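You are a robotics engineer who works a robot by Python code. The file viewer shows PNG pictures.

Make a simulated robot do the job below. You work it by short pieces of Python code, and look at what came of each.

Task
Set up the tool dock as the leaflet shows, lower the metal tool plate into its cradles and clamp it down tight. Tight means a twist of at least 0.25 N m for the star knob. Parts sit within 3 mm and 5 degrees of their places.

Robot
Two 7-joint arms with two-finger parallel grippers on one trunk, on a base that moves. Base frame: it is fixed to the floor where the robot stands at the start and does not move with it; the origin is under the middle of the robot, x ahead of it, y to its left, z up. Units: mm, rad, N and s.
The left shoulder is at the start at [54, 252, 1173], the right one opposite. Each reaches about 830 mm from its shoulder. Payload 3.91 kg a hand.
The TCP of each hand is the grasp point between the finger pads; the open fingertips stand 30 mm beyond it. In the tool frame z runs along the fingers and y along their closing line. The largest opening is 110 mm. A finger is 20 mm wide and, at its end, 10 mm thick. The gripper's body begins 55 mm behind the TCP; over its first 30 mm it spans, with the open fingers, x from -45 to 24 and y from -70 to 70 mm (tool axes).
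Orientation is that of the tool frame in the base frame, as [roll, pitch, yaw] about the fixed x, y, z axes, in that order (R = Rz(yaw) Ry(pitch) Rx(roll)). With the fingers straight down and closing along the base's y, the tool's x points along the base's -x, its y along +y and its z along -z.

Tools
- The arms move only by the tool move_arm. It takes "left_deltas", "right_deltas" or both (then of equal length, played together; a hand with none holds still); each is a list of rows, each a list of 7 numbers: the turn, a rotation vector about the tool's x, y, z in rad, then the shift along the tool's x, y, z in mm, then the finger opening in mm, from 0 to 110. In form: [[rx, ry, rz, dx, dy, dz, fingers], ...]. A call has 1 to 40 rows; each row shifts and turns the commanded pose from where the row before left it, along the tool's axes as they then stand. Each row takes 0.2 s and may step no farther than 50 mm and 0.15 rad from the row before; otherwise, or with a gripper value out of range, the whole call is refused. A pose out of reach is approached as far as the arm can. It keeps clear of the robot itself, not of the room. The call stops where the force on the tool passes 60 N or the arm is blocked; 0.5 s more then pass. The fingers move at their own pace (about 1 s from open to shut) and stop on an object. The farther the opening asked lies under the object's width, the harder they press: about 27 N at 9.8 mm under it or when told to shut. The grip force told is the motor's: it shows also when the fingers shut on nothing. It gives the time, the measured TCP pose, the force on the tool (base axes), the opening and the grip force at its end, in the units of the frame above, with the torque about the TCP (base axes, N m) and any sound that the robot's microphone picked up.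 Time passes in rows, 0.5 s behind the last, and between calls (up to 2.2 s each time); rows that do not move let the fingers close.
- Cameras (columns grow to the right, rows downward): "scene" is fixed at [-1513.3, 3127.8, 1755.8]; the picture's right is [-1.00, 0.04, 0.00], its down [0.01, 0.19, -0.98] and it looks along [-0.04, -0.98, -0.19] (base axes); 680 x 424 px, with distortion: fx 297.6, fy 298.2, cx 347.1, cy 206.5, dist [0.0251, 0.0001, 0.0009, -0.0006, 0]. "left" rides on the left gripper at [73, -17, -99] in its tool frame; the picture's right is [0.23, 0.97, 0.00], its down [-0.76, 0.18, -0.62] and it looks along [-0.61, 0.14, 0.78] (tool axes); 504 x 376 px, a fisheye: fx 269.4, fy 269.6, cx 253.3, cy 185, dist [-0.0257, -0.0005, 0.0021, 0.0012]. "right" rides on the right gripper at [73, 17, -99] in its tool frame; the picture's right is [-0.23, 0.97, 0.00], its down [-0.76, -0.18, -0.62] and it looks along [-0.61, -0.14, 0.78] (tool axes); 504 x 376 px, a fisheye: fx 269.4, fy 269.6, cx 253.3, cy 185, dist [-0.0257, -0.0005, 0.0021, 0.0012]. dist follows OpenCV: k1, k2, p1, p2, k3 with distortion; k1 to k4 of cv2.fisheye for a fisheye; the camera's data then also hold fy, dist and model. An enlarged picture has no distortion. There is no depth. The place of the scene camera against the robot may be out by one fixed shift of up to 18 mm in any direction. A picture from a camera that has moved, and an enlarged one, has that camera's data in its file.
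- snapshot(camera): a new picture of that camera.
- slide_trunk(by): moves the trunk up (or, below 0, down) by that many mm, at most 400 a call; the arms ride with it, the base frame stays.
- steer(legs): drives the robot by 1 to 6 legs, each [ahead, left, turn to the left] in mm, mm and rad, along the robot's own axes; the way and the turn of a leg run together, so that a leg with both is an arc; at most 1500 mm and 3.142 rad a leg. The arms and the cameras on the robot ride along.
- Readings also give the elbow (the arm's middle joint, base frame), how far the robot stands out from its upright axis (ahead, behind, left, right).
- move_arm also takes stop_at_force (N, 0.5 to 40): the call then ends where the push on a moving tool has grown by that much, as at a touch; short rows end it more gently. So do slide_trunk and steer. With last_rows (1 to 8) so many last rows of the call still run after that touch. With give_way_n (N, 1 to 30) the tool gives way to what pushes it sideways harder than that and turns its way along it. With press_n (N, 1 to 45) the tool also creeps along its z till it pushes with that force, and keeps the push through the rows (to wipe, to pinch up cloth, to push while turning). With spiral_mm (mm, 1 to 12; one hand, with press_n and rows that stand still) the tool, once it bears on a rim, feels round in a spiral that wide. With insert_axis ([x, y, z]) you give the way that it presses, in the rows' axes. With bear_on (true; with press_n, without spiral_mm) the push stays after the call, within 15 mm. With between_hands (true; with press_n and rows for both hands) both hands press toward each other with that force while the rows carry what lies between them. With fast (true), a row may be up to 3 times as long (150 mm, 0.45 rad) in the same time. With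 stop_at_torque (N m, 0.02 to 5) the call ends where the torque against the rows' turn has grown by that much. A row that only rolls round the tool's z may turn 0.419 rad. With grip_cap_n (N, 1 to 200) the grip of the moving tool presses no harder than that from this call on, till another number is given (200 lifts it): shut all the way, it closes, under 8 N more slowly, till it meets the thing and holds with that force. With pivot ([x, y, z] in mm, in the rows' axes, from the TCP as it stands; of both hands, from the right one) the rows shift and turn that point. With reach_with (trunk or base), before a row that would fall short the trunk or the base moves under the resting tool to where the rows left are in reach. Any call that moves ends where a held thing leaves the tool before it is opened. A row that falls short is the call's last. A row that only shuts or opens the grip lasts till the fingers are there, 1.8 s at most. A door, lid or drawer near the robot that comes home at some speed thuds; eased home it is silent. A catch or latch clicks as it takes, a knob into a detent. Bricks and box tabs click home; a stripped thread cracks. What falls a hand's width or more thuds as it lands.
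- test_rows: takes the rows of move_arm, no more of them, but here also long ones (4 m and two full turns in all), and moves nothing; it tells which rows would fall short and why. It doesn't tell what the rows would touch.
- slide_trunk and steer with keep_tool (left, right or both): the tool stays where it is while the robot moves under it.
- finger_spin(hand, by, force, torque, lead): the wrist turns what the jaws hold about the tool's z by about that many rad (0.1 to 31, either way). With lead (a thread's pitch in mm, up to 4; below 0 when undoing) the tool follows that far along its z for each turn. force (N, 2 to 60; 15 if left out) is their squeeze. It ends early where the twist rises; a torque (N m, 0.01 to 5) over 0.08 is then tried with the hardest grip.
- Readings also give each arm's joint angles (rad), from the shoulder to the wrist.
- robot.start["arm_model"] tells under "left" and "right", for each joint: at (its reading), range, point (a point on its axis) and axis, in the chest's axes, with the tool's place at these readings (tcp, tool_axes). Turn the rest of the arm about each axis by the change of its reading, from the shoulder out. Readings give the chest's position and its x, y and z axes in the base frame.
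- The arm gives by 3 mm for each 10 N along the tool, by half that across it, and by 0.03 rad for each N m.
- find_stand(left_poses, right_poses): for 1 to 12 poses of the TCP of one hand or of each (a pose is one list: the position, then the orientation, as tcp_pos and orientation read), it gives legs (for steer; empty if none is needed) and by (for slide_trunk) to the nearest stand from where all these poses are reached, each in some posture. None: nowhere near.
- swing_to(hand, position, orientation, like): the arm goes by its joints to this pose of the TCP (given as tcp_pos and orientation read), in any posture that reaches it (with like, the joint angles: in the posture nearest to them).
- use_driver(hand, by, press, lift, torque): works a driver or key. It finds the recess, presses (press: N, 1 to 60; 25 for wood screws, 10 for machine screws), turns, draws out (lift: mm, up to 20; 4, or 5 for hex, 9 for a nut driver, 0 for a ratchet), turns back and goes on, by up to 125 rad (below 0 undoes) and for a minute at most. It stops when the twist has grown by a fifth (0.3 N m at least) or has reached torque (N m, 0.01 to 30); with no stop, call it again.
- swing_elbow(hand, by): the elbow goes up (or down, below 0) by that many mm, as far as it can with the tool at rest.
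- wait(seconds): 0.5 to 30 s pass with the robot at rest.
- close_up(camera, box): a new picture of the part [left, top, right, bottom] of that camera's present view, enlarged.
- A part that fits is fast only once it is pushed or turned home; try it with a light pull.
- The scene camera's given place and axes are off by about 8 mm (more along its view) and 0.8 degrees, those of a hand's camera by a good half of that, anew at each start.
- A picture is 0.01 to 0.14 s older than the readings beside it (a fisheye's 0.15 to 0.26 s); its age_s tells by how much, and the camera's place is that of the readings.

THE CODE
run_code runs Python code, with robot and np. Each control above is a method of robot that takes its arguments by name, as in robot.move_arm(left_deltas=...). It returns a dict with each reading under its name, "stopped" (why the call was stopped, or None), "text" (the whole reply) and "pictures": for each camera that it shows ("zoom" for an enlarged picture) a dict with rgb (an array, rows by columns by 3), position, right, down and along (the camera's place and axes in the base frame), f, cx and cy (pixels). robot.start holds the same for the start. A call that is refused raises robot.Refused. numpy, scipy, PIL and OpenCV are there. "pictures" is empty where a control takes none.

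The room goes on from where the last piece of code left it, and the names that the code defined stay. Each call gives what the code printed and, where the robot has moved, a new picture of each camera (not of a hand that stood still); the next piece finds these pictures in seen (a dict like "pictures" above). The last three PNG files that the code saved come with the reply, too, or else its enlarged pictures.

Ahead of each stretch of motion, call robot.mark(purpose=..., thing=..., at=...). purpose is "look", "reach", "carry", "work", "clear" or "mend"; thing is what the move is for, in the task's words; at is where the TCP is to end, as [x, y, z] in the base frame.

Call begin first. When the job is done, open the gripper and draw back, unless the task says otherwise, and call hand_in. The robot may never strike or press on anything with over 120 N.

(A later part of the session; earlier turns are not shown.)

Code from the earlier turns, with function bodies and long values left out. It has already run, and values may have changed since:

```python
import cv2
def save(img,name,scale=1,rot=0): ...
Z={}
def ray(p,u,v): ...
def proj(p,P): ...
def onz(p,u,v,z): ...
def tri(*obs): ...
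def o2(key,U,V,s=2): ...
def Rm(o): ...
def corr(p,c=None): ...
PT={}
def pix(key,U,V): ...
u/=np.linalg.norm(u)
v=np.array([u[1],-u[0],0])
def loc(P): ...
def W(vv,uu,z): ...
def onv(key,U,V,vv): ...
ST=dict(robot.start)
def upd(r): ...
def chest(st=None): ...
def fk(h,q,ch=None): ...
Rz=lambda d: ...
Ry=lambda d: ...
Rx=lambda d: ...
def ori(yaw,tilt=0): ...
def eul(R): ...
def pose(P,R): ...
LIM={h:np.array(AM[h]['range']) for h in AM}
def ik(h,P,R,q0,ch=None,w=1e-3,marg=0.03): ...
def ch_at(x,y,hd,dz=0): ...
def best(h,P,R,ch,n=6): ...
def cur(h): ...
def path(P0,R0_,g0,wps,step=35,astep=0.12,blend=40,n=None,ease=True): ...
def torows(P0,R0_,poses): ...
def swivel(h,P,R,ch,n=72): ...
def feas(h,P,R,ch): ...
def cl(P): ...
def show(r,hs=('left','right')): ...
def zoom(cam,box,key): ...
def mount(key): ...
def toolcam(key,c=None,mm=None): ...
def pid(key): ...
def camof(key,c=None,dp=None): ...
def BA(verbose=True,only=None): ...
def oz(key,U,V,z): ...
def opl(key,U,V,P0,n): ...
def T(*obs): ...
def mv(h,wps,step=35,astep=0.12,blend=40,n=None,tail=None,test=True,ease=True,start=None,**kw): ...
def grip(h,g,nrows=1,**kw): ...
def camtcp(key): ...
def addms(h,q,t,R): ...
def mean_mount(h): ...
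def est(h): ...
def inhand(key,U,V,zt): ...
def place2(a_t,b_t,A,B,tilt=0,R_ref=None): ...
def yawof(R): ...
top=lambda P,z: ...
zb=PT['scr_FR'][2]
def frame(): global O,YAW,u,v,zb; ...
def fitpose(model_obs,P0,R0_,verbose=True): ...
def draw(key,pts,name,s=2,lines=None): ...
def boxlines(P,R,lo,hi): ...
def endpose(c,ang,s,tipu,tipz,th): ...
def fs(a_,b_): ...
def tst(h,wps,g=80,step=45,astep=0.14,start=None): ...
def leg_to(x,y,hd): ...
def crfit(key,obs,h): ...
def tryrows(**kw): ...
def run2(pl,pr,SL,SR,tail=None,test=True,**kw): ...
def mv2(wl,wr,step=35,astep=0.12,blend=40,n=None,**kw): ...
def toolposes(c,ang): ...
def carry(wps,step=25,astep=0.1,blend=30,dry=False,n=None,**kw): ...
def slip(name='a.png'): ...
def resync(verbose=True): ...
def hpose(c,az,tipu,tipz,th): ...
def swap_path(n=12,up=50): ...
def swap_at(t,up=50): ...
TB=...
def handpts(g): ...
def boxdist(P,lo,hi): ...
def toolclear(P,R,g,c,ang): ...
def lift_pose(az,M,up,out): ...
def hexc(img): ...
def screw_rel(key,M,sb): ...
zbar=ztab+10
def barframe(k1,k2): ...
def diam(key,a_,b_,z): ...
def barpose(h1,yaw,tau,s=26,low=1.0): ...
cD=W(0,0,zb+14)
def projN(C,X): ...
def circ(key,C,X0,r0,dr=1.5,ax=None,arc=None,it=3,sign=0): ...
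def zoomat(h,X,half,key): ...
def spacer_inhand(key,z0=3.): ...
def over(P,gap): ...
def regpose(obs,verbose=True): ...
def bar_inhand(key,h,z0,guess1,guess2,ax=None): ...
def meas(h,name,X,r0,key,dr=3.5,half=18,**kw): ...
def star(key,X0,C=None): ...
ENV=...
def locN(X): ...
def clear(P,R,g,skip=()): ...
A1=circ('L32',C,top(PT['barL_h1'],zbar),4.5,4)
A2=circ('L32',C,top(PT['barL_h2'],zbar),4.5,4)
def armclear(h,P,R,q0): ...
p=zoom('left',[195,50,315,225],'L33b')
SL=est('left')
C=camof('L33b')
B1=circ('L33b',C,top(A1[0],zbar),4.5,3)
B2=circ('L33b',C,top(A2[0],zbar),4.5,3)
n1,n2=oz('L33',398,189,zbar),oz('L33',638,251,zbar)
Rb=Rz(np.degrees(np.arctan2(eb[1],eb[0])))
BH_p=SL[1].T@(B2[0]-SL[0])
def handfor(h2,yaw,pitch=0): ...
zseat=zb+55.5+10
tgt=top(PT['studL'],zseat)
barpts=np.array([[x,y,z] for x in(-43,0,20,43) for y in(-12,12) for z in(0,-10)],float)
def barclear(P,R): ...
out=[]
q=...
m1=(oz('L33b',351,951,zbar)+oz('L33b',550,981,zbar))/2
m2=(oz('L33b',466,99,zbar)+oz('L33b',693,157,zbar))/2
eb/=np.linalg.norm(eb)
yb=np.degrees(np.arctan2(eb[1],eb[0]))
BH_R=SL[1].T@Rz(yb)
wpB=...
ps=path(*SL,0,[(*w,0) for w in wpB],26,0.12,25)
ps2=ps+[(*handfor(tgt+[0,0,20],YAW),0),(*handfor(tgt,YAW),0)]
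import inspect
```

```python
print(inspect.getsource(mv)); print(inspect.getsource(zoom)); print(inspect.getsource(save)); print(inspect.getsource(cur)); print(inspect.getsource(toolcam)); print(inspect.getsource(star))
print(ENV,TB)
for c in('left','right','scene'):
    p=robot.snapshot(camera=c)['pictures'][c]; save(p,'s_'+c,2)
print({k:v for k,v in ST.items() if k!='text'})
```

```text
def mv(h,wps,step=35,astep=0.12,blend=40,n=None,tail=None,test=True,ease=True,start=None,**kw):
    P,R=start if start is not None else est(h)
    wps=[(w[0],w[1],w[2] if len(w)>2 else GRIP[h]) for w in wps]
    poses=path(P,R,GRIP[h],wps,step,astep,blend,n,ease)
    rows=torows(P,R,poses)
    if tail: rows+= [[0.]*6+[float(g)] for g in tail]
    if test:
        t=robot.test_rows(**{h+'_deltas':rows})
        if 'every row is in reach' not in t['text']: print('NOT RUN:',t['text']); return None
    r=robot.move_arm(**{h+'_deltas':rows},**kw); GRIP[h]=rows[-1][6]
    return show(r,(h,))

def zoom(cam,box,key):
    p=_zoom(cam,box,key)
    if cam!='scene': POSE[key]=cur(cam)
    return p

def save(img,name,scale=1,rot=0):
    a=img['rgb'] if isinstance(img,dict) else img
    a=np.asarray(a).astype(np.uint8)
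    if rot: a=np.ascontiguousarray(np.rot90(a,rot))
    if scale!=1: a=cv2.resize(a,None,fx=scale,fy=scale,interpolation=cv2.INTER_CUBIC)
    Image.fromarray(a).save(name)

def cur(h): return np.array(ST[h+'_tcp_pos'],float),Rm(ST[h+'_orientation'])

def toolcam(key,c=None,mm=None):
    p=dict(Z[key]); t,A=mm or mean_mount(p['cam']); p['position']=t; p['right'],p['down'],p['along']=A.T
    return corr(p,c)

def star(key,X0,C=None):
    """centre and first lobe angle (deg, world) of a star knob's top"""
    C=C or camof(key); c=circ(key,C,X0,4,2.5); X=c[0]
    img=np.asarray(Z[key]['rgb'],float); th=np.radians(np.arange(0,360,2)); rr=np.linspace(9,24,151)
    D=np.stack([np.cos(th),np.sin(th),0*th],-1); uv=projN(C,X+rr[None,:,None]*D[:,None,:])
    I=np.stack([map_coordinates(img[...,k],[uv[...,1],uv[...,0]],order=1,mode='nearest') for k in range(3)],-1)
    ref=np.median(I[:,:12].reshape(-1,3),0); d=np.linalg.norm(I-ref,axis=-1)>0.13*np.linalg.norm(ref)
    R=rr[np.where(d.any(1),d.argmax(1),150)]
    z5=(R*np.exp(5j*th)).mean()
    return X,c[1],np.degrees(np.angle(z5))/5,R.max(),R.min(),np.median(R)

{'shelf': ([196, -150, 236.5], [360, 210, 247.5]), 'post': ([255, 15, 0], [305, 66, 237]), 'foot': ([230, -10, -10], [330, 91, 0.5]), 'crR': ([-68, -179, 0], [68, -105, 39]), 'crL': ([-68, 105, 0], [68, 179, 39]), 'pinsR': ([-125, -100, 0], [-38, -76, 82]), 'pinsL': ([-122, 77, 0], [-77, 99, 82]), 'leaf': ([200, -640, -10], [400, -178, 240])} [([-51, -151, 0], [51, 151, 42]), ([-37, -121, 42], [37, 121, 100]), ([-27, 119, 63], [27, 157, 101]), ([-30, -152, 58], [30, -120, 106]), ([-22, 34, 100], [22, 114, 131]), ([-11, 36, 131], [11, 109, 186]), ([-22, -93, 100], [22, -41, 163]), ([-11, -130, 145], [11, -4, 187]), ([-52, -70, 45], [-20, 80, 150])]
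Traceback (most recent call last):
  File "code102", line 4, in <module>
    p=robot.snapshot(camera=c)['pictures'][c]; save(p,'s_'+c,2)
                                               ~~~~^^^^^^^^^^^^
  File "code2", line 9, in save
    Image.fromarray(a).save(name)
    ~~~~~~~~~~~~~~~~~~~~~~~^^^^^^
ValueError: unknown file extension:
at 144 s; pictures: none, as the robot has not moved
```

```python
for c in('left','right','scene'):
    p=robot.snapshot(camera=c)['pictures'][c]; save(p,'s_'+c+'.png',2)
print({k:v for k,v in ST.items() if k!='text'})
print(LIM)
```

```text
{'stopped': None, 'time_s': 144.1, 'left_tcp_pos': [912.5, 278.6, 890.0], 'left_orientation': [-3.141, -0.697, -0.287], 'left_ft_force': [0.3, -0.3, -0.2], 'left_torque': [0.04, 0.03, 0.0], 'left_finger_gap': 23.4, 'left_gripper_force': 27.2, 'left_joint angles': [1.812, 0.262, -1.785, 0.672, -1.726, 0.625, 0.398], 'left_elbow': [523.6, 436.9, 1116.1], 'right_tcp_pos': [703.9, 5.5, 939.2], 'right_orientation': [-3.141, 0.0, 1.939], 'right_ft_force': [-0.1, -0.1, -0.5], 'right_torque': [0.01, -0.01, 0.03], 'right_finger_gap': 55.9, 'right_gripper_force': 0.0, 'right_joint angles': [2.011, 0.257, -1.801, 1.133, -1.438, 1.388, -1.192], 'right_elbow': [459.8, -179.9, 1180.3], 'trunk travel left (down, up)': [-435.0, 80.0], 'robot x, y, heading': [111.9, 170.3, -0.114], 'stands out': [811.0, 280.0, 381.0, 384.0], 'chest position': [150.0, 167.3, 1182.6], 'chest axes': [[0.9155, -0.1051, -0.3883], [0.1141, 0.9935, 0.0], [0.3857, -0.0443, 0.9215]], 'pictures': {'scene': {'position': array([-1513.3,  3127.8,  1755.8]), 'right': array([-1.  ,  0.04,  0.  ]), 'down': array([ 0.01,  0.19, -0.98]), 'along': array([-0.04, -0.98, -0.19]), 'f': 297.6, 'cx': 347.1, 'cy': 206.5, 'fy': 298.2, 'dist': array([ 0.03,  0.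  ,  0.  , -0.  ,  0.  ]), 'model': 'radial', 'age_s': 0.057, 'rgb': array([[[128, 131, 130],
        [129, 132, 131],
        [132, 135, 134],
        ...,
        [131, 132, 133],
        [129, 131, 132],
        [127, 130, 131]],

       [[110, 112, 111],
        [119, 122, 120],
        [129, 132, 130],
        ...,
        [128, 129, 130],
        [127, 130, 130],
        [127, 130, 131]],

       [[ 93,  95,  93],
        [103, 106, 104],
        [116, 119, 117],
        ...,
        [127, 129, 130],
        [127, 129, 131],
        [127, 129, 130]],

       ...,

       [[170, 174, 176],
        [169, 172, 175],
        [168, 171, 174],
        ...,
        [ 49,  48,  53],
        [ 49,  48,  53],
        [ 50,  50,  54]],

       [[167, 171, 174],
        [168, 171, 174],
        [169, 172, 175],
        ...,
        [ 52,  51,  56],
        [ 50,  49,  54],
        [ 49,  49,  54]],

       [[168, 172, 175],
        [167, 170, 174],
        [168, 172, 175],
        ...,
        [ 52,  50,  55],
        [ 51,  50,  55],
        [ 50,  49,  55]]], shape=(424, 680, 3), dtype=uint8)}, 'right': {'position': array([ 233.6, -183.4, 1468.4]), 'right': array([0.23, 0.97, 0.  ]), 'down': array([ 0.76, -0.18,  0.62]), 'along': array([ 0.61, -0.14, -0.78]), 'f': 269.4, 'cx': 253.3, 'cy': 185.0, 'fy': 269.6, 'dist': array([-0.03, -0.  ,  0.  ,  0.  ]), 'model': 'fisheye', 'age_s': 0.234, 'rgb': array([[[1, 0, 0],
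        [1, 0, 0],
        [0, 0, 0],
        ...,
        [0, 0, 0],
        [0, 0, 0],
        [0, 0, 0]],

       [[1, 0, 0],
        [0, 0, 0],
        [1, 1, 0],
        ...,
        [0, 0, 0],
        [0, 0, 0],
        [1, 0, 0]],

       [[0, 0, 0],
        [0, 0, 0],
        [1, 1, 0],
        ...,
        [0, 0, 0],
        [0, 0, 0],
        [0, 0, 0]],

       ...,

       [[1, 0, 0],
        [0, 0, 0],
        [1, 1, 1],
        ...,
        [1, 0, 1],
        [0, 0, 0],
        [0, 0, 0]],

       [[1, 0, 0],
        [1, 0, 0],
        [0, 0, 0],
        ...,
        [0, 0, 0],
        [0, 1, 1],
        [0, 0, 1]],

       [[0, 0, 0],
        [1, 1, 1],
        [1, 0, 1],
        ...,
        [1, 1, 1],
        [1, 1, 1],
        [0, 0, 1]]], shape=(376, 504, 3), dtype=uint8)}, 'left': {'position': array([ 277.1,   79.1, 1493.9]), 'right': array([-0.23,  0.97,  0.  ]), 'down': array([0.76, 0.18, 0.62]), 'along': array([ 0.61,  0.14, -0.78]), 'f': 269.4, 'cx': 253.3, 'cy': 185.0, 'fy': 269.6, 'dist': array([-0.03, -0.  ,  0.  ,  0.  ]), 'model': 'fisheye', 'age_s': 0.175, 'rgb': array([[[0, 0, 0],
        [0, 0, 0],
        [0, 0, 1],
        ...,
        [1, 1, 0],
        [0, 0, 0],
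        [0, 1, 0]],

       [[0, 0, 0],
        [1, 1, 1],
        [0, 0, 0],
        ...,
        [0, 0, 0],
        [0, 1, 1],
        [0, 0, 0]],

       [[0, 0, 0],
        [0, 0, 0],
        [2, 1, 1],
        ...,
        [1, 1, 1],
        [0, 0, 0],
        [0, 0, 0]],

       ...,

       [[0, 0, 0],
        [0, 0, 0],
        [0, 0, 0],
        ...,
        [1, 1, 1],
        [0, 0, 0],
        [0, 0, 0]],

       [[2, 2, 1],
        [0, 0, 0],
        [0, 0, 0],
        ...,
        [0, 0, 0],
        [0, 0, 1],
        [0, 0, 1]],

       [[0, 0, 0],
        [0, 0, 1],
        [0, 0, 1],
        ...,
        [1, 1, 2],
        [0, 0, 1],
        [2, 1, 2]]], shape=(376, 504, 3), dtype=uint8)}}, 'arm_model': {'left': {'at': [2.92692, 0.36181, -1.58074, 1.37602, -0.69848, 2.0101, -1.9258], 'range': [[-1.15192, 2.96706], [-0.40143, 2.56563], [-2.56563, 2.56563], [0.03491, 2.51327], [-2.86234, 2.86234], [-2.00713, 2.00713], [-3.00197, 3.00197]], 'point': [[20.0, 182.0, 0.0], [20.0, 252.0, 0.0], [39.9, 287.3, 91.2], [88.9, 341.7, 314.4], [106.2, 274.1, 389.8], [131.7, 96.7, 497.2], [153.3, 96.8, 446.6]], 'axis': [[0.0, -1.0, 0.0], [-0.977, 0.0, 0.213], [-0.1992, -0.3539, -0.9138], [0.9762, 0.0094, -0.2165], [-0.1221, 0.8491, -0.514], [0.8627, 0.3468, 0.3679], [-0.3921, -0.0005, 0.9199]], 'slides': [False, False, False, False, False, False, False], 'tcp': [206.3, 96.8, 322.4], 'tool_axes': [[-0.9199, 0.0009, -0.3921], [0.0006, 1.0, 0.0008], [0.3921, 0.0005, -0.9199]]}, 'right': {'at': [0.22131, 2.52724, 1.01439, 1.72281, -0.48817, 1.83347, -2.21325], 'range': [[-1.15192, 2.96706], [-0.40143, 2.56563], [-2.56563, 2.56563], [0.03491, 2.51327], [-2.86234, 2.86234], [-2.00713, 2.00713], [-3.00197, 3.00197]], 'point': [[20.0, -182.0, 0.0], [20.0, -252.0, 0.0], [2.1, -309.5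, 79.6], [-27.5, -423.0, 283.1], [11.4, -360.9, 355.3], [101.3, -199.4, 452.6], [122.9, -199.4, 402.0]], 'axis': [[0.0, -1.0, 0.0], [-0.9756, 0.0, -0.2195], [-0.1794, -0.5764, 0.7973], [-0.8952, 0.4316, 0.1107], [0.4304, 0.7732, 0.4658], [-0.7365, 0.5991, -0.3141], [0.3922, 0.0, -0.9199]], 'slides': [False, False, False, False, False, False, False], 'tcp': [175.8, -199.4, 277.8], 'tool_axes': [[-0.9199, -0.0001, -0.3922], [-0.0001, 1.0, 0.0], [0.3922, 0.0, -0.9199]]}}, "right joints allow a turn about the tool's z of": [4.189, -1.745], 'stopped in row 20 (right hand)': 'the held thing left the tool; the commanded pose is now the measured one', 'left_mean force': [-0.11, -0.28, 0.24], 'right_mean force': [0.14, 0.31, 0.05], 'stops so far': 1, 'stopped in leg 1': "the robot was blocked (the scanner: something stands in the base's way); the commanded pose is now the measured one", "left joints allow a turn about the tool's z of": [3.316, -2.618], 'stopped in row 9 (left hand)': "the force on the tool changed by as much as was asked; the commanded pose now lies on the row's line, as far along as the tool got", 'stopped in row 7 (left hand)': "the force on the tool changed by as much as was asked; the commanded pose now lies on the row's line, as far along as the tool got", 'stopped in row 10 (right hand)': "the force on the tool changed by as much as was asked; the commanded pose now lies on the row's line, as far along as the tool got", 'stopped in row 19 (right hand)': "the force on the tool changed by as much as was asked; the commanded pose now lies on the row's line, as far along as the tool got", 'stopped in row 13 (right hand)': "the force on the tool changed by as much as was asked; the commanded pose now lies on the row's line, as far along as the tool got", 'stopped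 in row 8 (left hand)': "the force on the tool changed by as much as was asked; the commanded pose now lies on the row's line, as far along as the tool got"}
{'left': array([[-1.15,  2.97],
       [-0.4 ,  2.57],
       [-2.57,  2.57],
       [ 0.03,  2.51],
       [-2.86,  2.86],
       [-2.01,  2.01],
       [-3.  ,  3.  ]]), 'right': array([[-1.15,  2.97],
       [-0.4 ,  2.57],
       [-2.57,  2.57],
       [ 0.03,  2.51],
       [-2.86,  2.86],
       [-2.01,  2.01],
       [-3.  ,  3.  ]])}
at 144 s; pictures: s_left.png, s_right.png, s_scene.png
```

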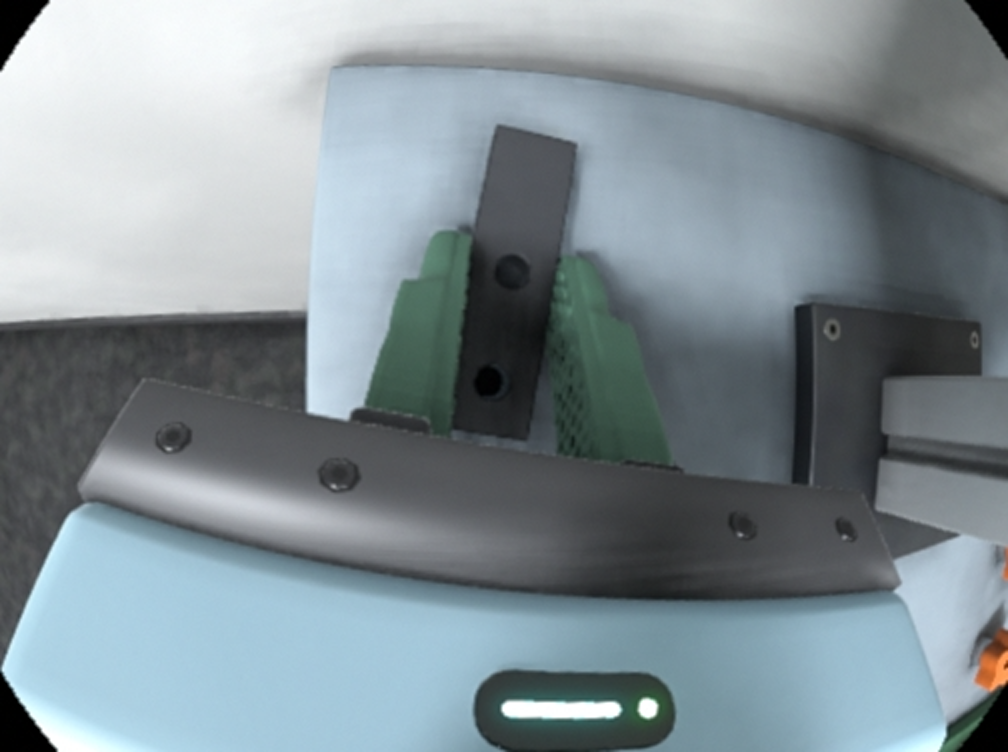

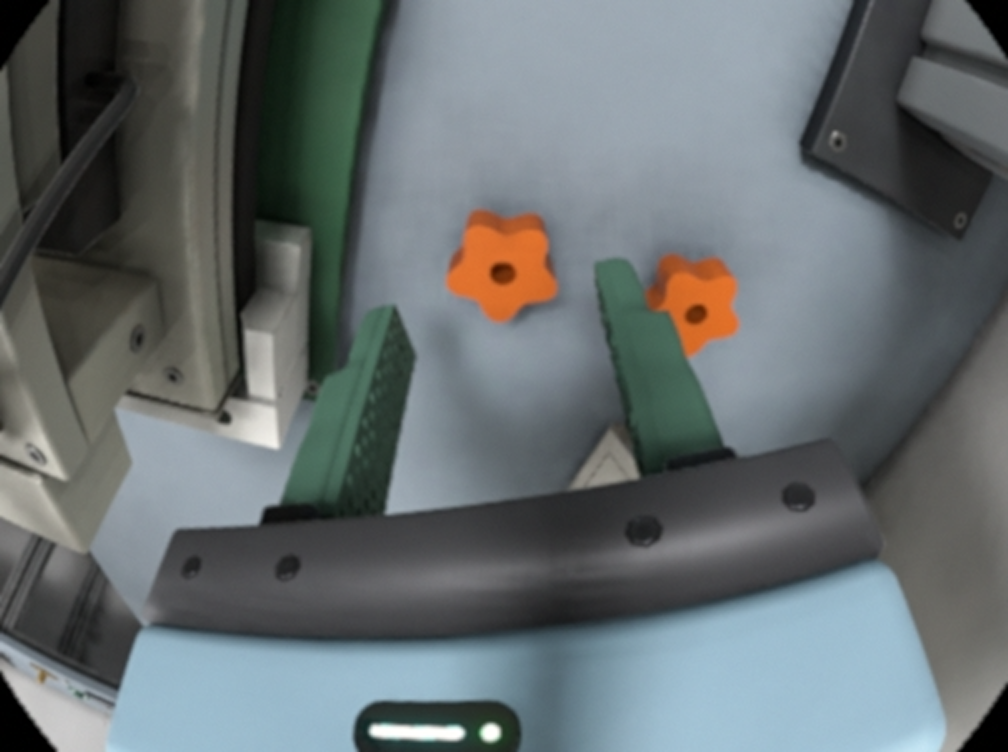

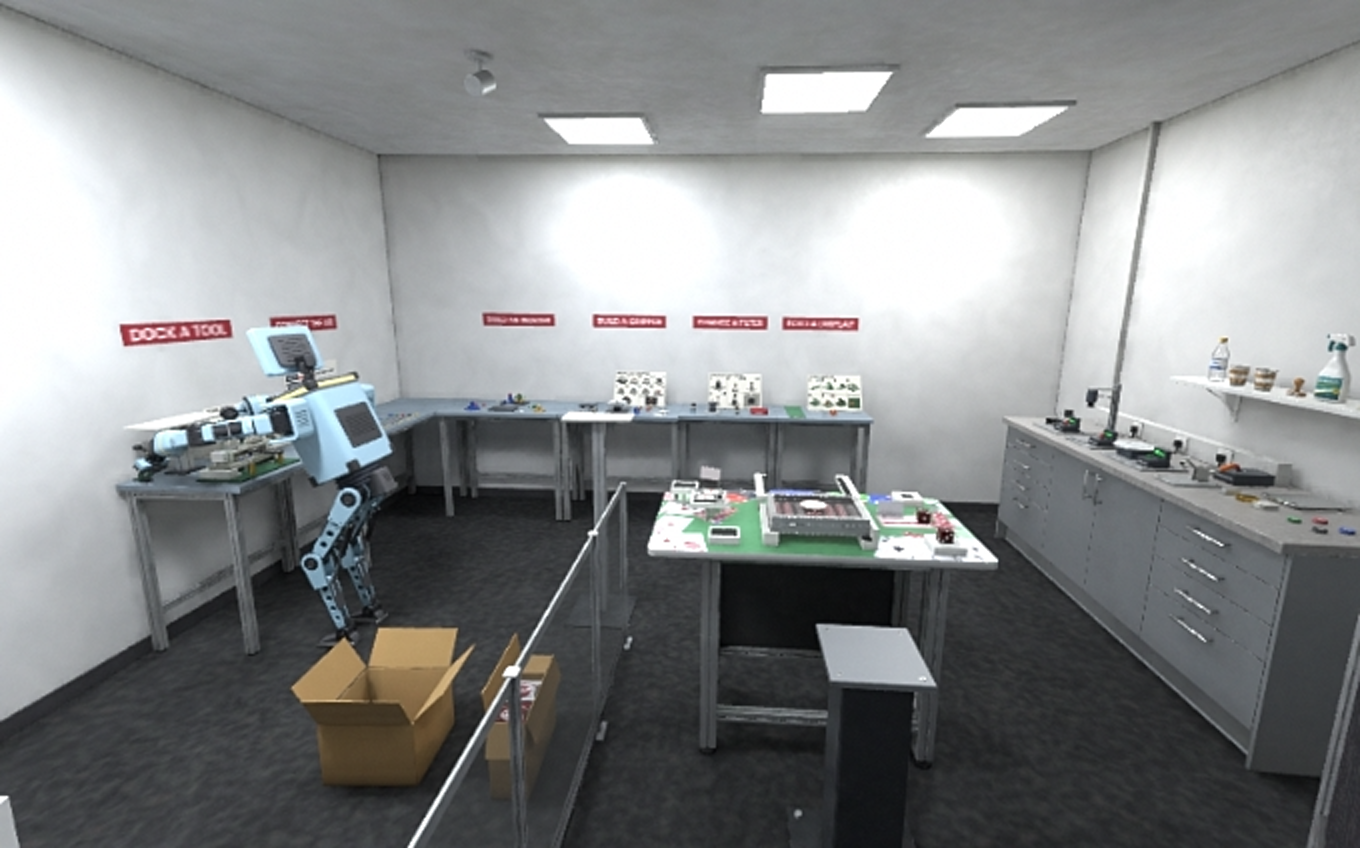

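```python
zoomat('right',PT['knobA'],45,'kA'); save(Z['kA'],'kA.png',2)
sA=star('kA',PT['knobA']); print(sA, PT['knobA'])
P,R=est('right'); print(P,yawof(R),eul(R))
print(est('left'))
```

```text
(array([703.89,   5.36, 884.84]), 4.27, np.float64(-15.071928514385723), np.float64(19.1), np.float64(13.4), np.float64(16.25)) [703.63   4.46 884.84]
[703.19   5.56 938.28] -68.92619337326471 [3.140838885655098, -0.0017050649773600046, 1.9386049235829548]
(array([912.91, 277.74, 889.16]), array([[ 0.73, -0.28,  0.62],
       [-0.22, -0.96, -0.18],
       [ 0.64, -0.  , -0.77]]))
at 144 s; pictures: kA.png
```

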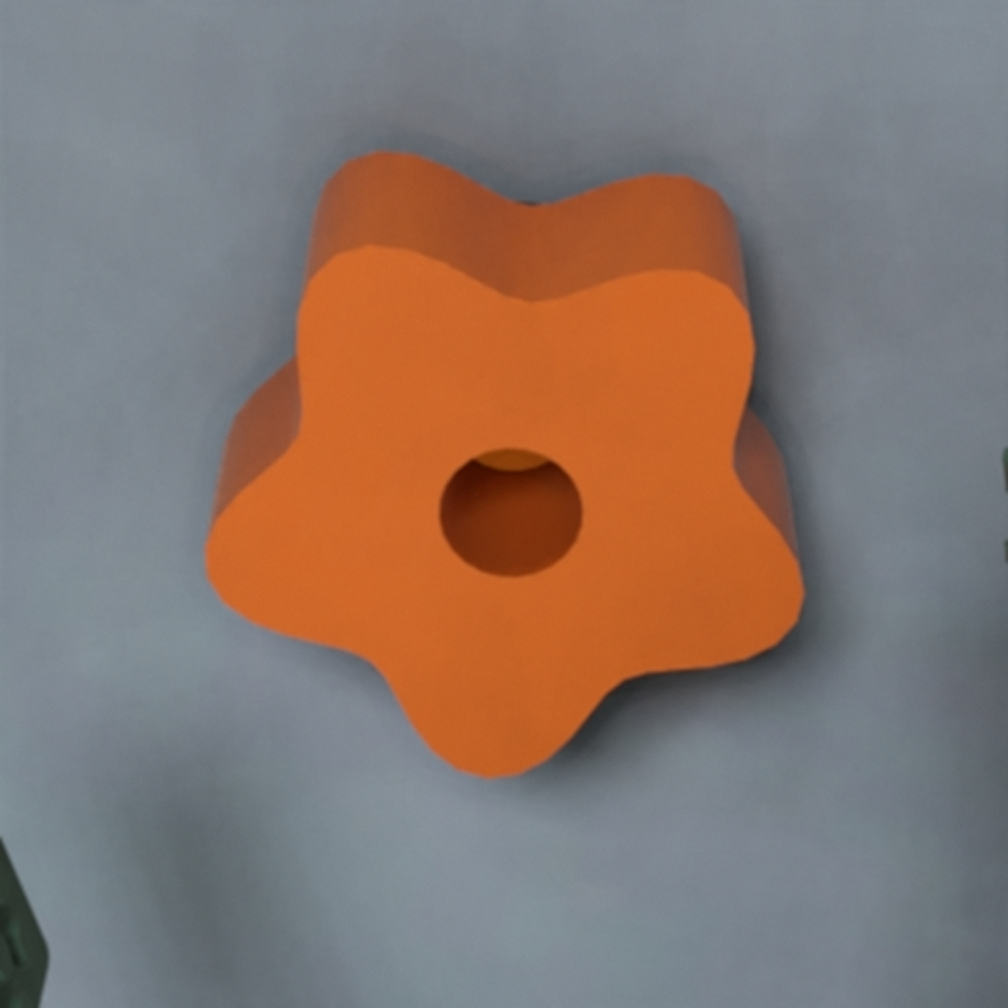

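```python
save(Z['R6_leaf'],'a.png',2); save(Z['R6_a'],'b.png',2); save(Z['R30'],'c.png',2)
```

```text
at 144 s; pictures: a.png, b.png, c.png
```

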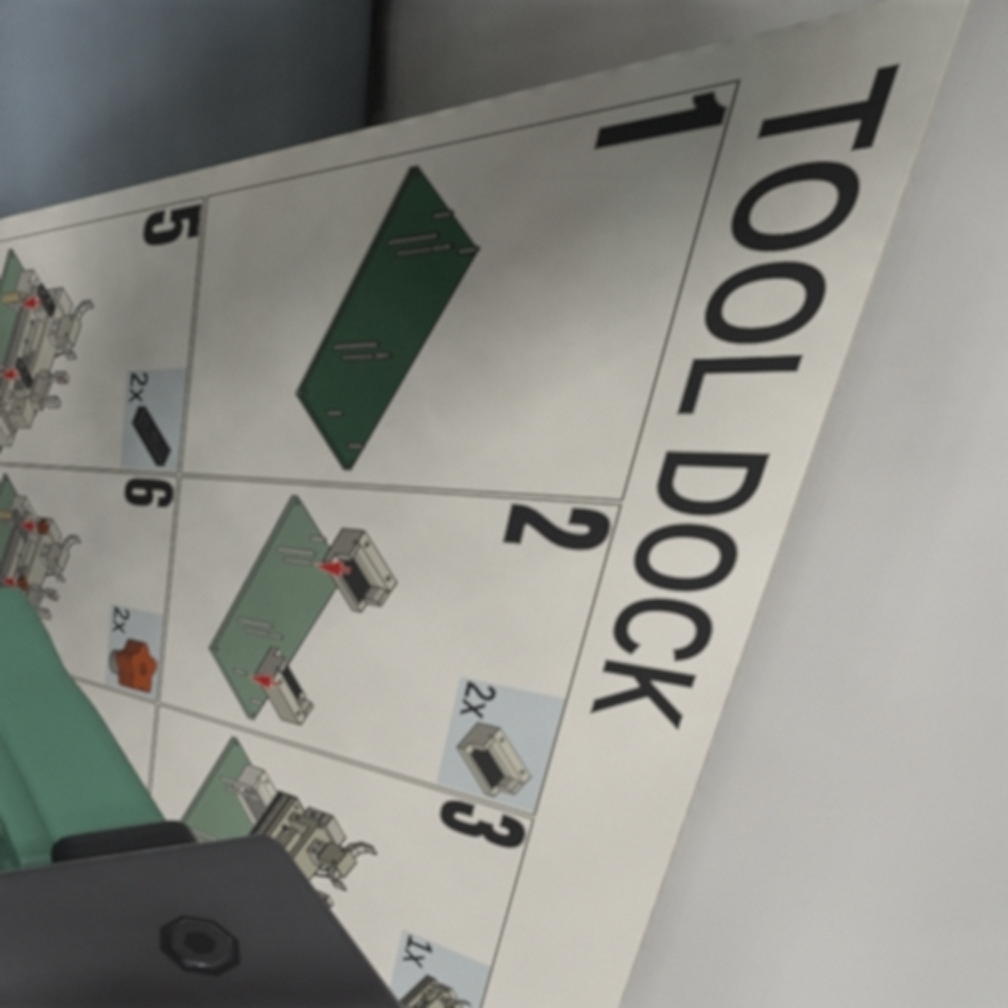

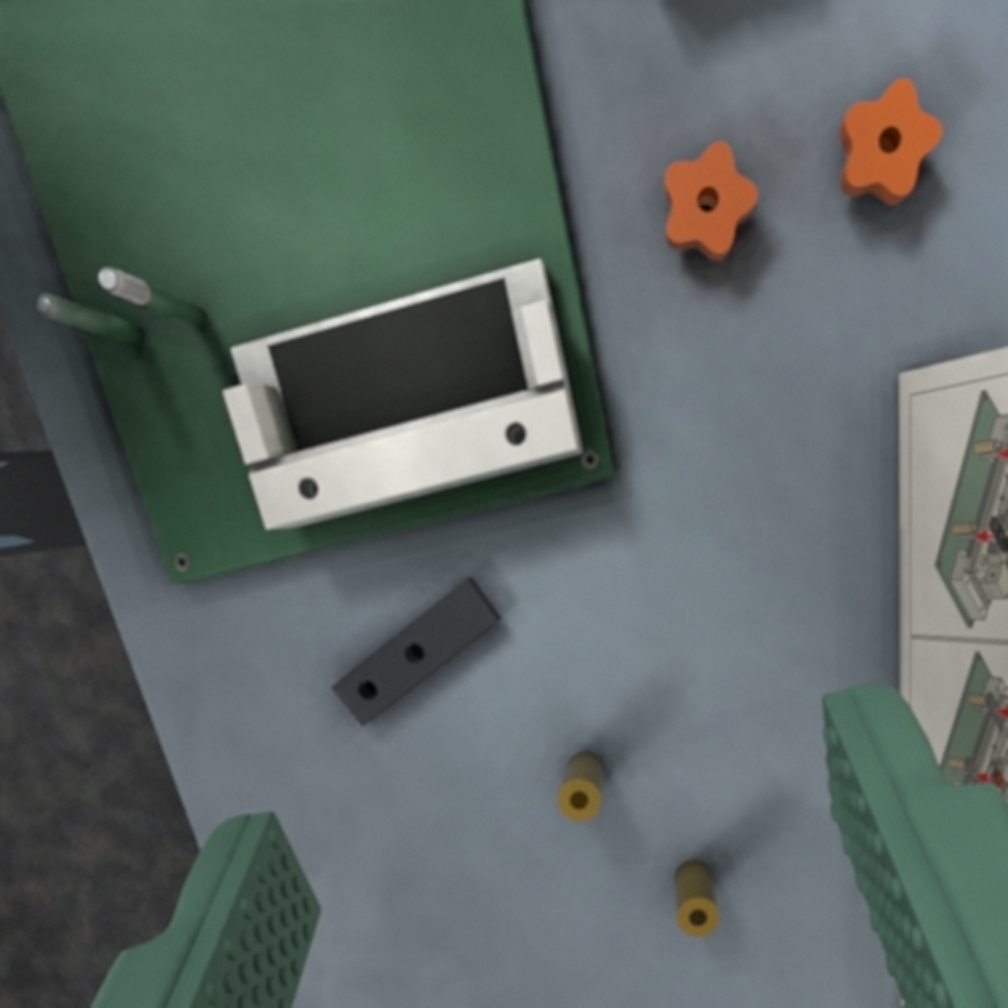

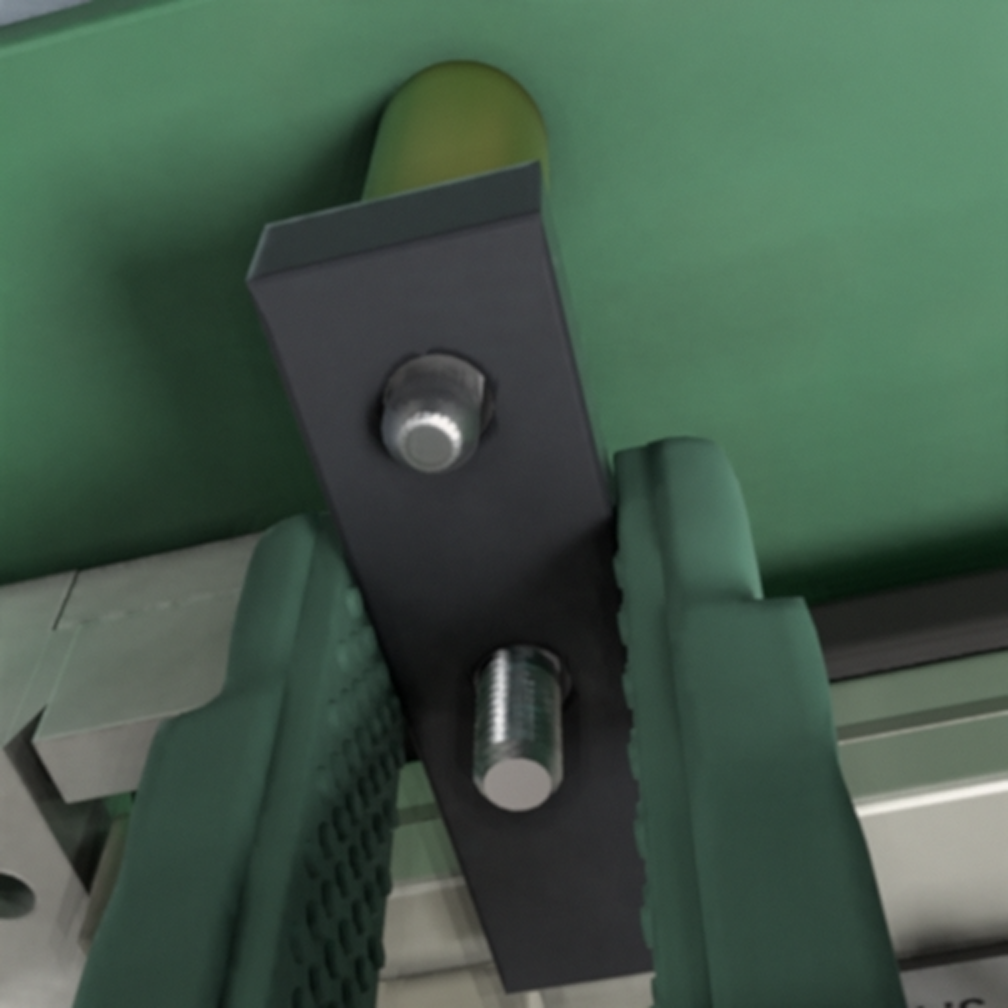

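```python
RA=ori(-69); gA=top(sA[0],903.3)-1.45*RA[:,1]
print(gA,clear(gA,RA,56))
robot.mark(purpose='reach',thing='star knob',at=gA.round().tolist())
r=mv('right',[(gA,RA,48)],step=16,tail=[0])
zoomat('right',sA[0],70,'kA2'); save(Z['kA2'],'a.png',2)
print(est('right')[0],star('kA2',sA[0]))
```

```text
[702.54   4.84 903.3 ] tool10
t=146.0 stopped=None
 right tcp [701.1, 5.5, 903.6] rpy0 [-0.0, -0.1, -68.9] F [-0.1, 0.5, 0.0] T [-0.03, 0.01, 0.0] gap 34.0 grip 27.0
   q [1.955, 0.248, -1.819, 1.115, -1.471, 1.339, -1.196] elbow [461.4, -177.1, 1162.8]
 right joints allow a turn about the tool's z of: [4.189, -1.745]
 robot x, y, heading: [111.9, 170.3, -0.114]
 chest position: [150.0, 167.4, 1182.6]
 chest axes: [[0.9155, -0.1051, -0.3883], [0.1141, 0.9935, 0.0], [0.3857, -0.0443, 0.9215]]
 stops so far: 1
[701.42   5.78 904.64] (array([702.9 ,   4.82, 884.84]), 4.3, np.float64(-8.944437884785863), np.float64(24.0), np.float64(9.0), np.float64(15.4))
at 146 s; pictures: scene, right, a.png
```

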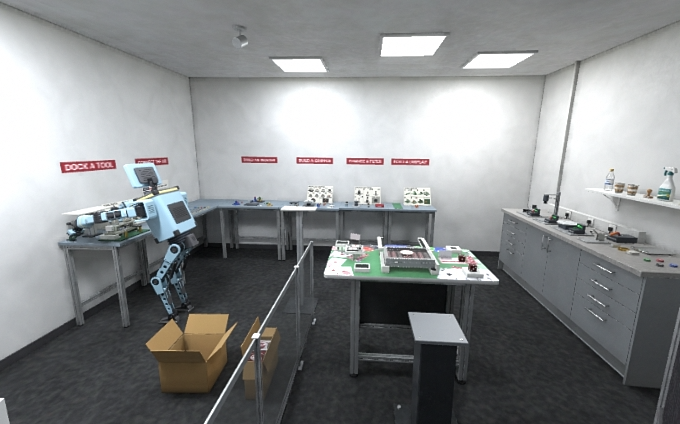

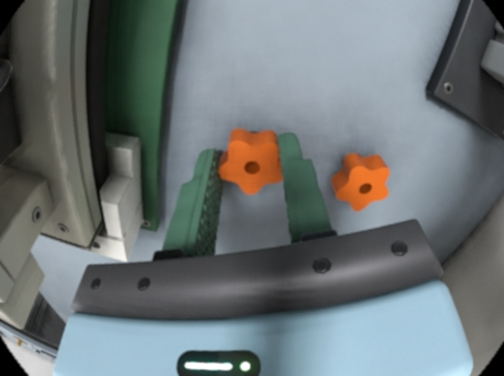

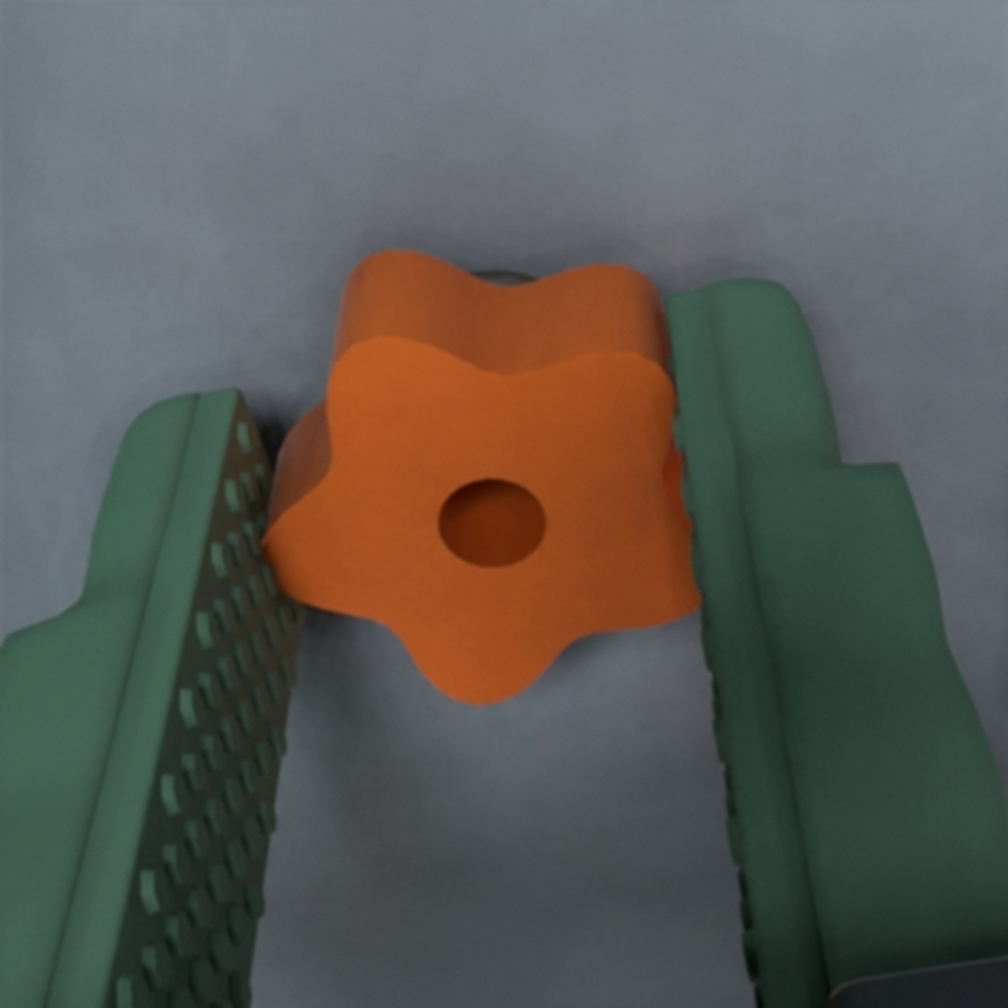

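```python
KA_p=inhand('kA2',492,522,19.7); print('knob in hand',KA_p)
wp1=[wpB[0],wpB[1],handfor(W(120,228,935),YAW)]
P,R=est('left'); q=ST['left_joint angles']
for Pn,Rn,g in path(P,R,24,[(w[0],w[1],24) for w in wp1],35,0.12,40):
    a=armclear('left',Pn,Rn,q); q=a[2]; print(loc(Pn).round(),clear(Pn,Rn,24),barclear(Pn,Rn),a)
print(armclear('left',Pn+[0,0,55],Rn,q),clear(Pn+[0,0,55],Rn,24))
P,R=est('right'); print(armclear('right',P+[0,0,55],R,ST['right_joint angles']),clear(P+[0,0,55],R,34))
print(tst('left',wp1,g=0))
```

```text
knob in hand [-1.24  1.12 19.7 ]
[309. 195.  26.] wshelf20 87 ({'wshelf': 20, 'fshelf': 42, 'wpost': 119, 'fpost': 171}, 84, array([ 1.83,  0.3 , -1.8 ,  0.75, -1.76,  0.63,  0.47]), np.float64(0.0))
[287. 199.  33.] wshelf20 88 ({'wshelf': 20, 'fshelf': 58, 'wpost': 132, 'fpost': 191}, 90, array([ 1.88,  0.4 , -1.84,  0.96, -1.88,  0.65,  0.64]), np.float64(0.0))
[255. 206.  38.] wshelf37 93 ({'wshelf': 37, 'fshelf': 86, 'wpost': 155, 'fpost': 219}, 94, array([ 1.92,  0.51, -1.89,  1.2 , -2.01,  0.68,  0.83]), np.float64(0.0))
[223. 212.  43.] shelf39 100 ({'wshelf': 62, 'fshelf': 115, 'wpost': 180, 'fpost': 247}, 84, array([ 1.94,  0.61, -1.89,  1.39, -2.12,  0.72,  0.95]), np.float64(0.0))
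[192. 217.  51.] shelf32 104 ({'wshelf': 88, 'fshelf': 142, 'wpost': 204, 'fpost': 272}, 75, array([ 1.96,  0.69, -1.89,  1.56, -2.21,  0.8 ,  1.07]), np.float64(0.0))
[161. 221.  61.] shelf44 76 ({'wshelf': 115, 'fshelf': 167, 'wpost': 227, 'fpost': 294}, 63, array([ 1.98,  0.76, -1.88,  1.72, -2.28,  0.89,  1.19]), np.float64(0.0))
[130. 225.  73.] tool31 52 ({'wshelf': 144, 'fshelf': 193, 'wpost': 252, 'fpost': 317}, 58, array([ 2.  ,  0.82, -1.87,  1.86, -2.33,  0.99,  1.29]), np.float64(0.0))
[107. 227.  81.] tool24 41 ({'wshelf': 166, 'fshelf': 212, 'wpost': 271, 'fpost': 333}, 59, array([ 2.01,  0.86, -1.87,  1.96, -2.35,  1.06,  1.35]), np.float64(0.0))
[100. 228.  84.] tool25 41 ({'wshelf': 174, 'fshelf': 218, 'wpost': 277, 'fpost': 339}, 60, array([ 2.02,  0.87, -1.87,  1.99, -2.36,  1.08,  1.37]), np.float64(0.0))
({'wshelf': 177, 'fshelf': 224, 'wpost': 281, 'fpost': 345}, 86, array([ 2.12,  0.89, -1.82,  2.02, -2.22,  1.14,  1.3 ]), np.float64(0.0)) tool45
({'wshelf': 24, 'fshelf': 71, 'wpost': 127, 'fpost': 198}, 62, array([ 2.04,  0.27, -1.78,  1.15, -1.43,  1.42, -1.19]), np.float64(0.0)) tool18
(6, 'every row is in reach', None)
at 146 s; pictures: scene
```

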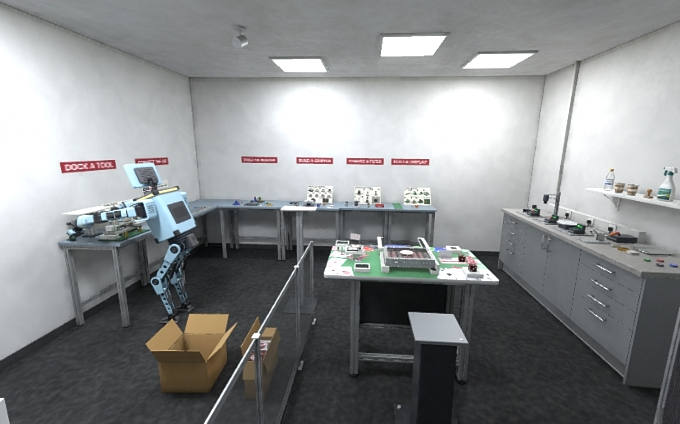

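```python
robot.mark(purpose='carry',thing='clamp bar',at=(wp1[-1][0]+[0,0,55]).round().tolist())
r=mv('left',wp1,step=35)
if r and r['stopped'] is None and r['left_finger_gap']>20:
    r=show(robot.slide_trunk(by=55))
print(est('left')[0],est('right')[0])
```

```text
t=148.1 stopped=None
 left tcp [705.7, 337.9, 954.7] rpy0 [0.1, 40.0, 172.3] F [0.4, 0.2, -1.2] T [-0.01, 0.06, 0.02] gap 23.4 grip 26.8
   q [2.023, 0.874, -1.878, 1.99, -2.358, 1.073, 1.374] elbow [455.2, 622.1, 1181.3]
 left joints allow a turn about the tool's z of: [4.712, -2.443]
 robot x, y, heading: [111.9, 170.3, -0.114]
 chest position: [149.0, 167.3, 1184.1]
 chest axes: [[0.9163, -0.1053, -0.3865], [0.1141, 0.9935, -0.0001], [0.3839, -0.044, 0.9223]]
 stops so far: 1
t=149.4 stopped=None
 left tcp [706.9, 336.1, 1007.9] rpy0 [0.0, 40.0, 172.0] F [0.0, -0.3, -0.6] T [0.02, 0.05, 0.0] gap 23.4 grip 26.6
   q [1.3, 0.799, -1.164, 1.868, -2.468, 1.293, 0.998] elbow [417.2, 613.2, 1126.4]
 right tcp [703.8, 4.9, 957.5] rpy0 [0.1, 0.1, -68.8] F [0.8, 0.2, 0.8] T [-0.05, 0.04, -0.04] gap 34.0 grip 27.0
   q [1.7, 0.164, -1.679, 0.883, -1.571, 1.407, -1.33] elbow [436.4, -144.2, 1196.7]
 robot x, y, heading: [111.9, 170.4, -0.114]
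 chest position: [121.1, 170.3, 1240.3]
 chest axes: [[0.9667, -0.111, -0.2307], [0.1141, 0.9935, -0.0001], [0.2293, -0.0262, 0.973]]
 stops so far: 1
[ 705.93  336.05 1007.03] [704.11   5.56 958.74]
at 149 s; pictures: scene, right, left
```

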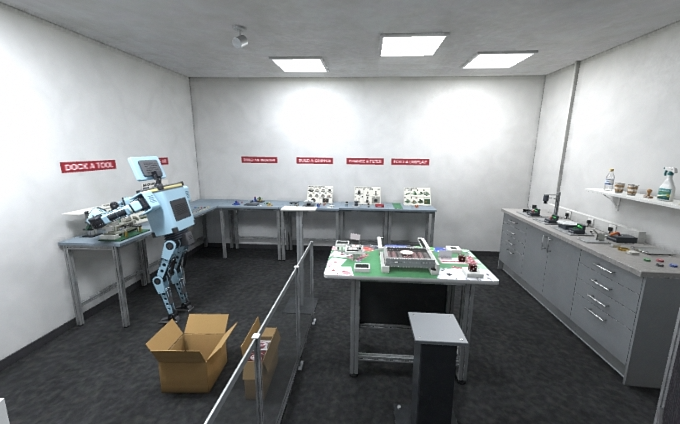

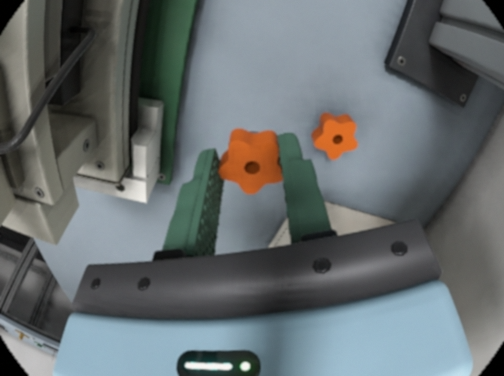

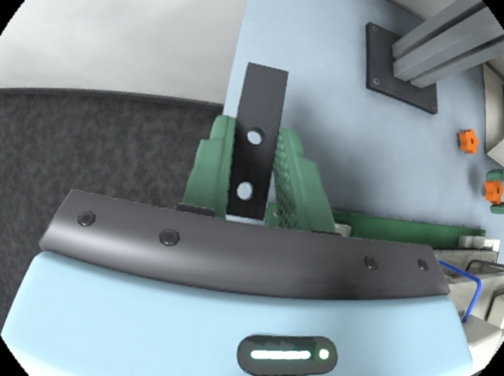

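```python
zoom('left',[165,50,345,230],'L34'); save(Z['L34'],'a.png',2)
zoom('left',[215,120,295,210],'L34b'); save(Z['L34b'],'b.png',2)
C=toolcam('L34b')
e1,e2=BH_R[:,0],BH_R[:,1]
print(BH_R,BH_p)
h2=circ('L34b',C,BH_p,4.6,0.8,ax=(e1,e2)); h1=circ('L34b',C,BH_p-30*e1,4.6,1.0,ax=(e1,e2)); print(h2,h1)
d=h2[0]-h1[0]; print(np.linalg.norm(d),np.degrees(np.arctan2(d@e2,d@e1)))
img=cv2.resize(np.asarray(Z['L34']['rgb']).astype(np.uint8),None,fx=2,fy=2,interpolation=cv2.INTER_CUBIC); C=toolcam('L34')
def drawpoly(img,C,X,col=(255,0,0),closed=True):
    uv=(projN(C,np.array(X))+0.5)*2-0.5
    cv2.polylines(img,[np.round(uv*16).astype(np.int32).reshape(-1,1,2)],closed,col,1,cv2.LINE_AA,4)
drawpoly(img,C,[BH_p+a*e1+b*e2 for a,b in((43,12),(43,-12),(-43,-12),(-43,12))])
th=np.radians(np.arange(0,360,10))
for o in(0,-30): drawpoly(img,C,[BH_p+(o+4.5*np.cos(t))*e1+4.5*np.sin(t)*e2 for t in th])
save(img,'a.png')
```

```text
[[ 0.77 -0.02  0.64]
 [-0.02 -1.   -0.  ]
 [ 0.64 -0.01 -0.77]] [ 3.42 -0.08 27.56]
(array([ 3.34, -0.1 , 27.49]), 4.59, 0.04, 72) (array([-19.62,  -0.2 ,   8.24]), 4.55, 0.02, 72)
29.959758377745057 -1.4679843630470504
at 149 s; pictures: b.png, a.png
```

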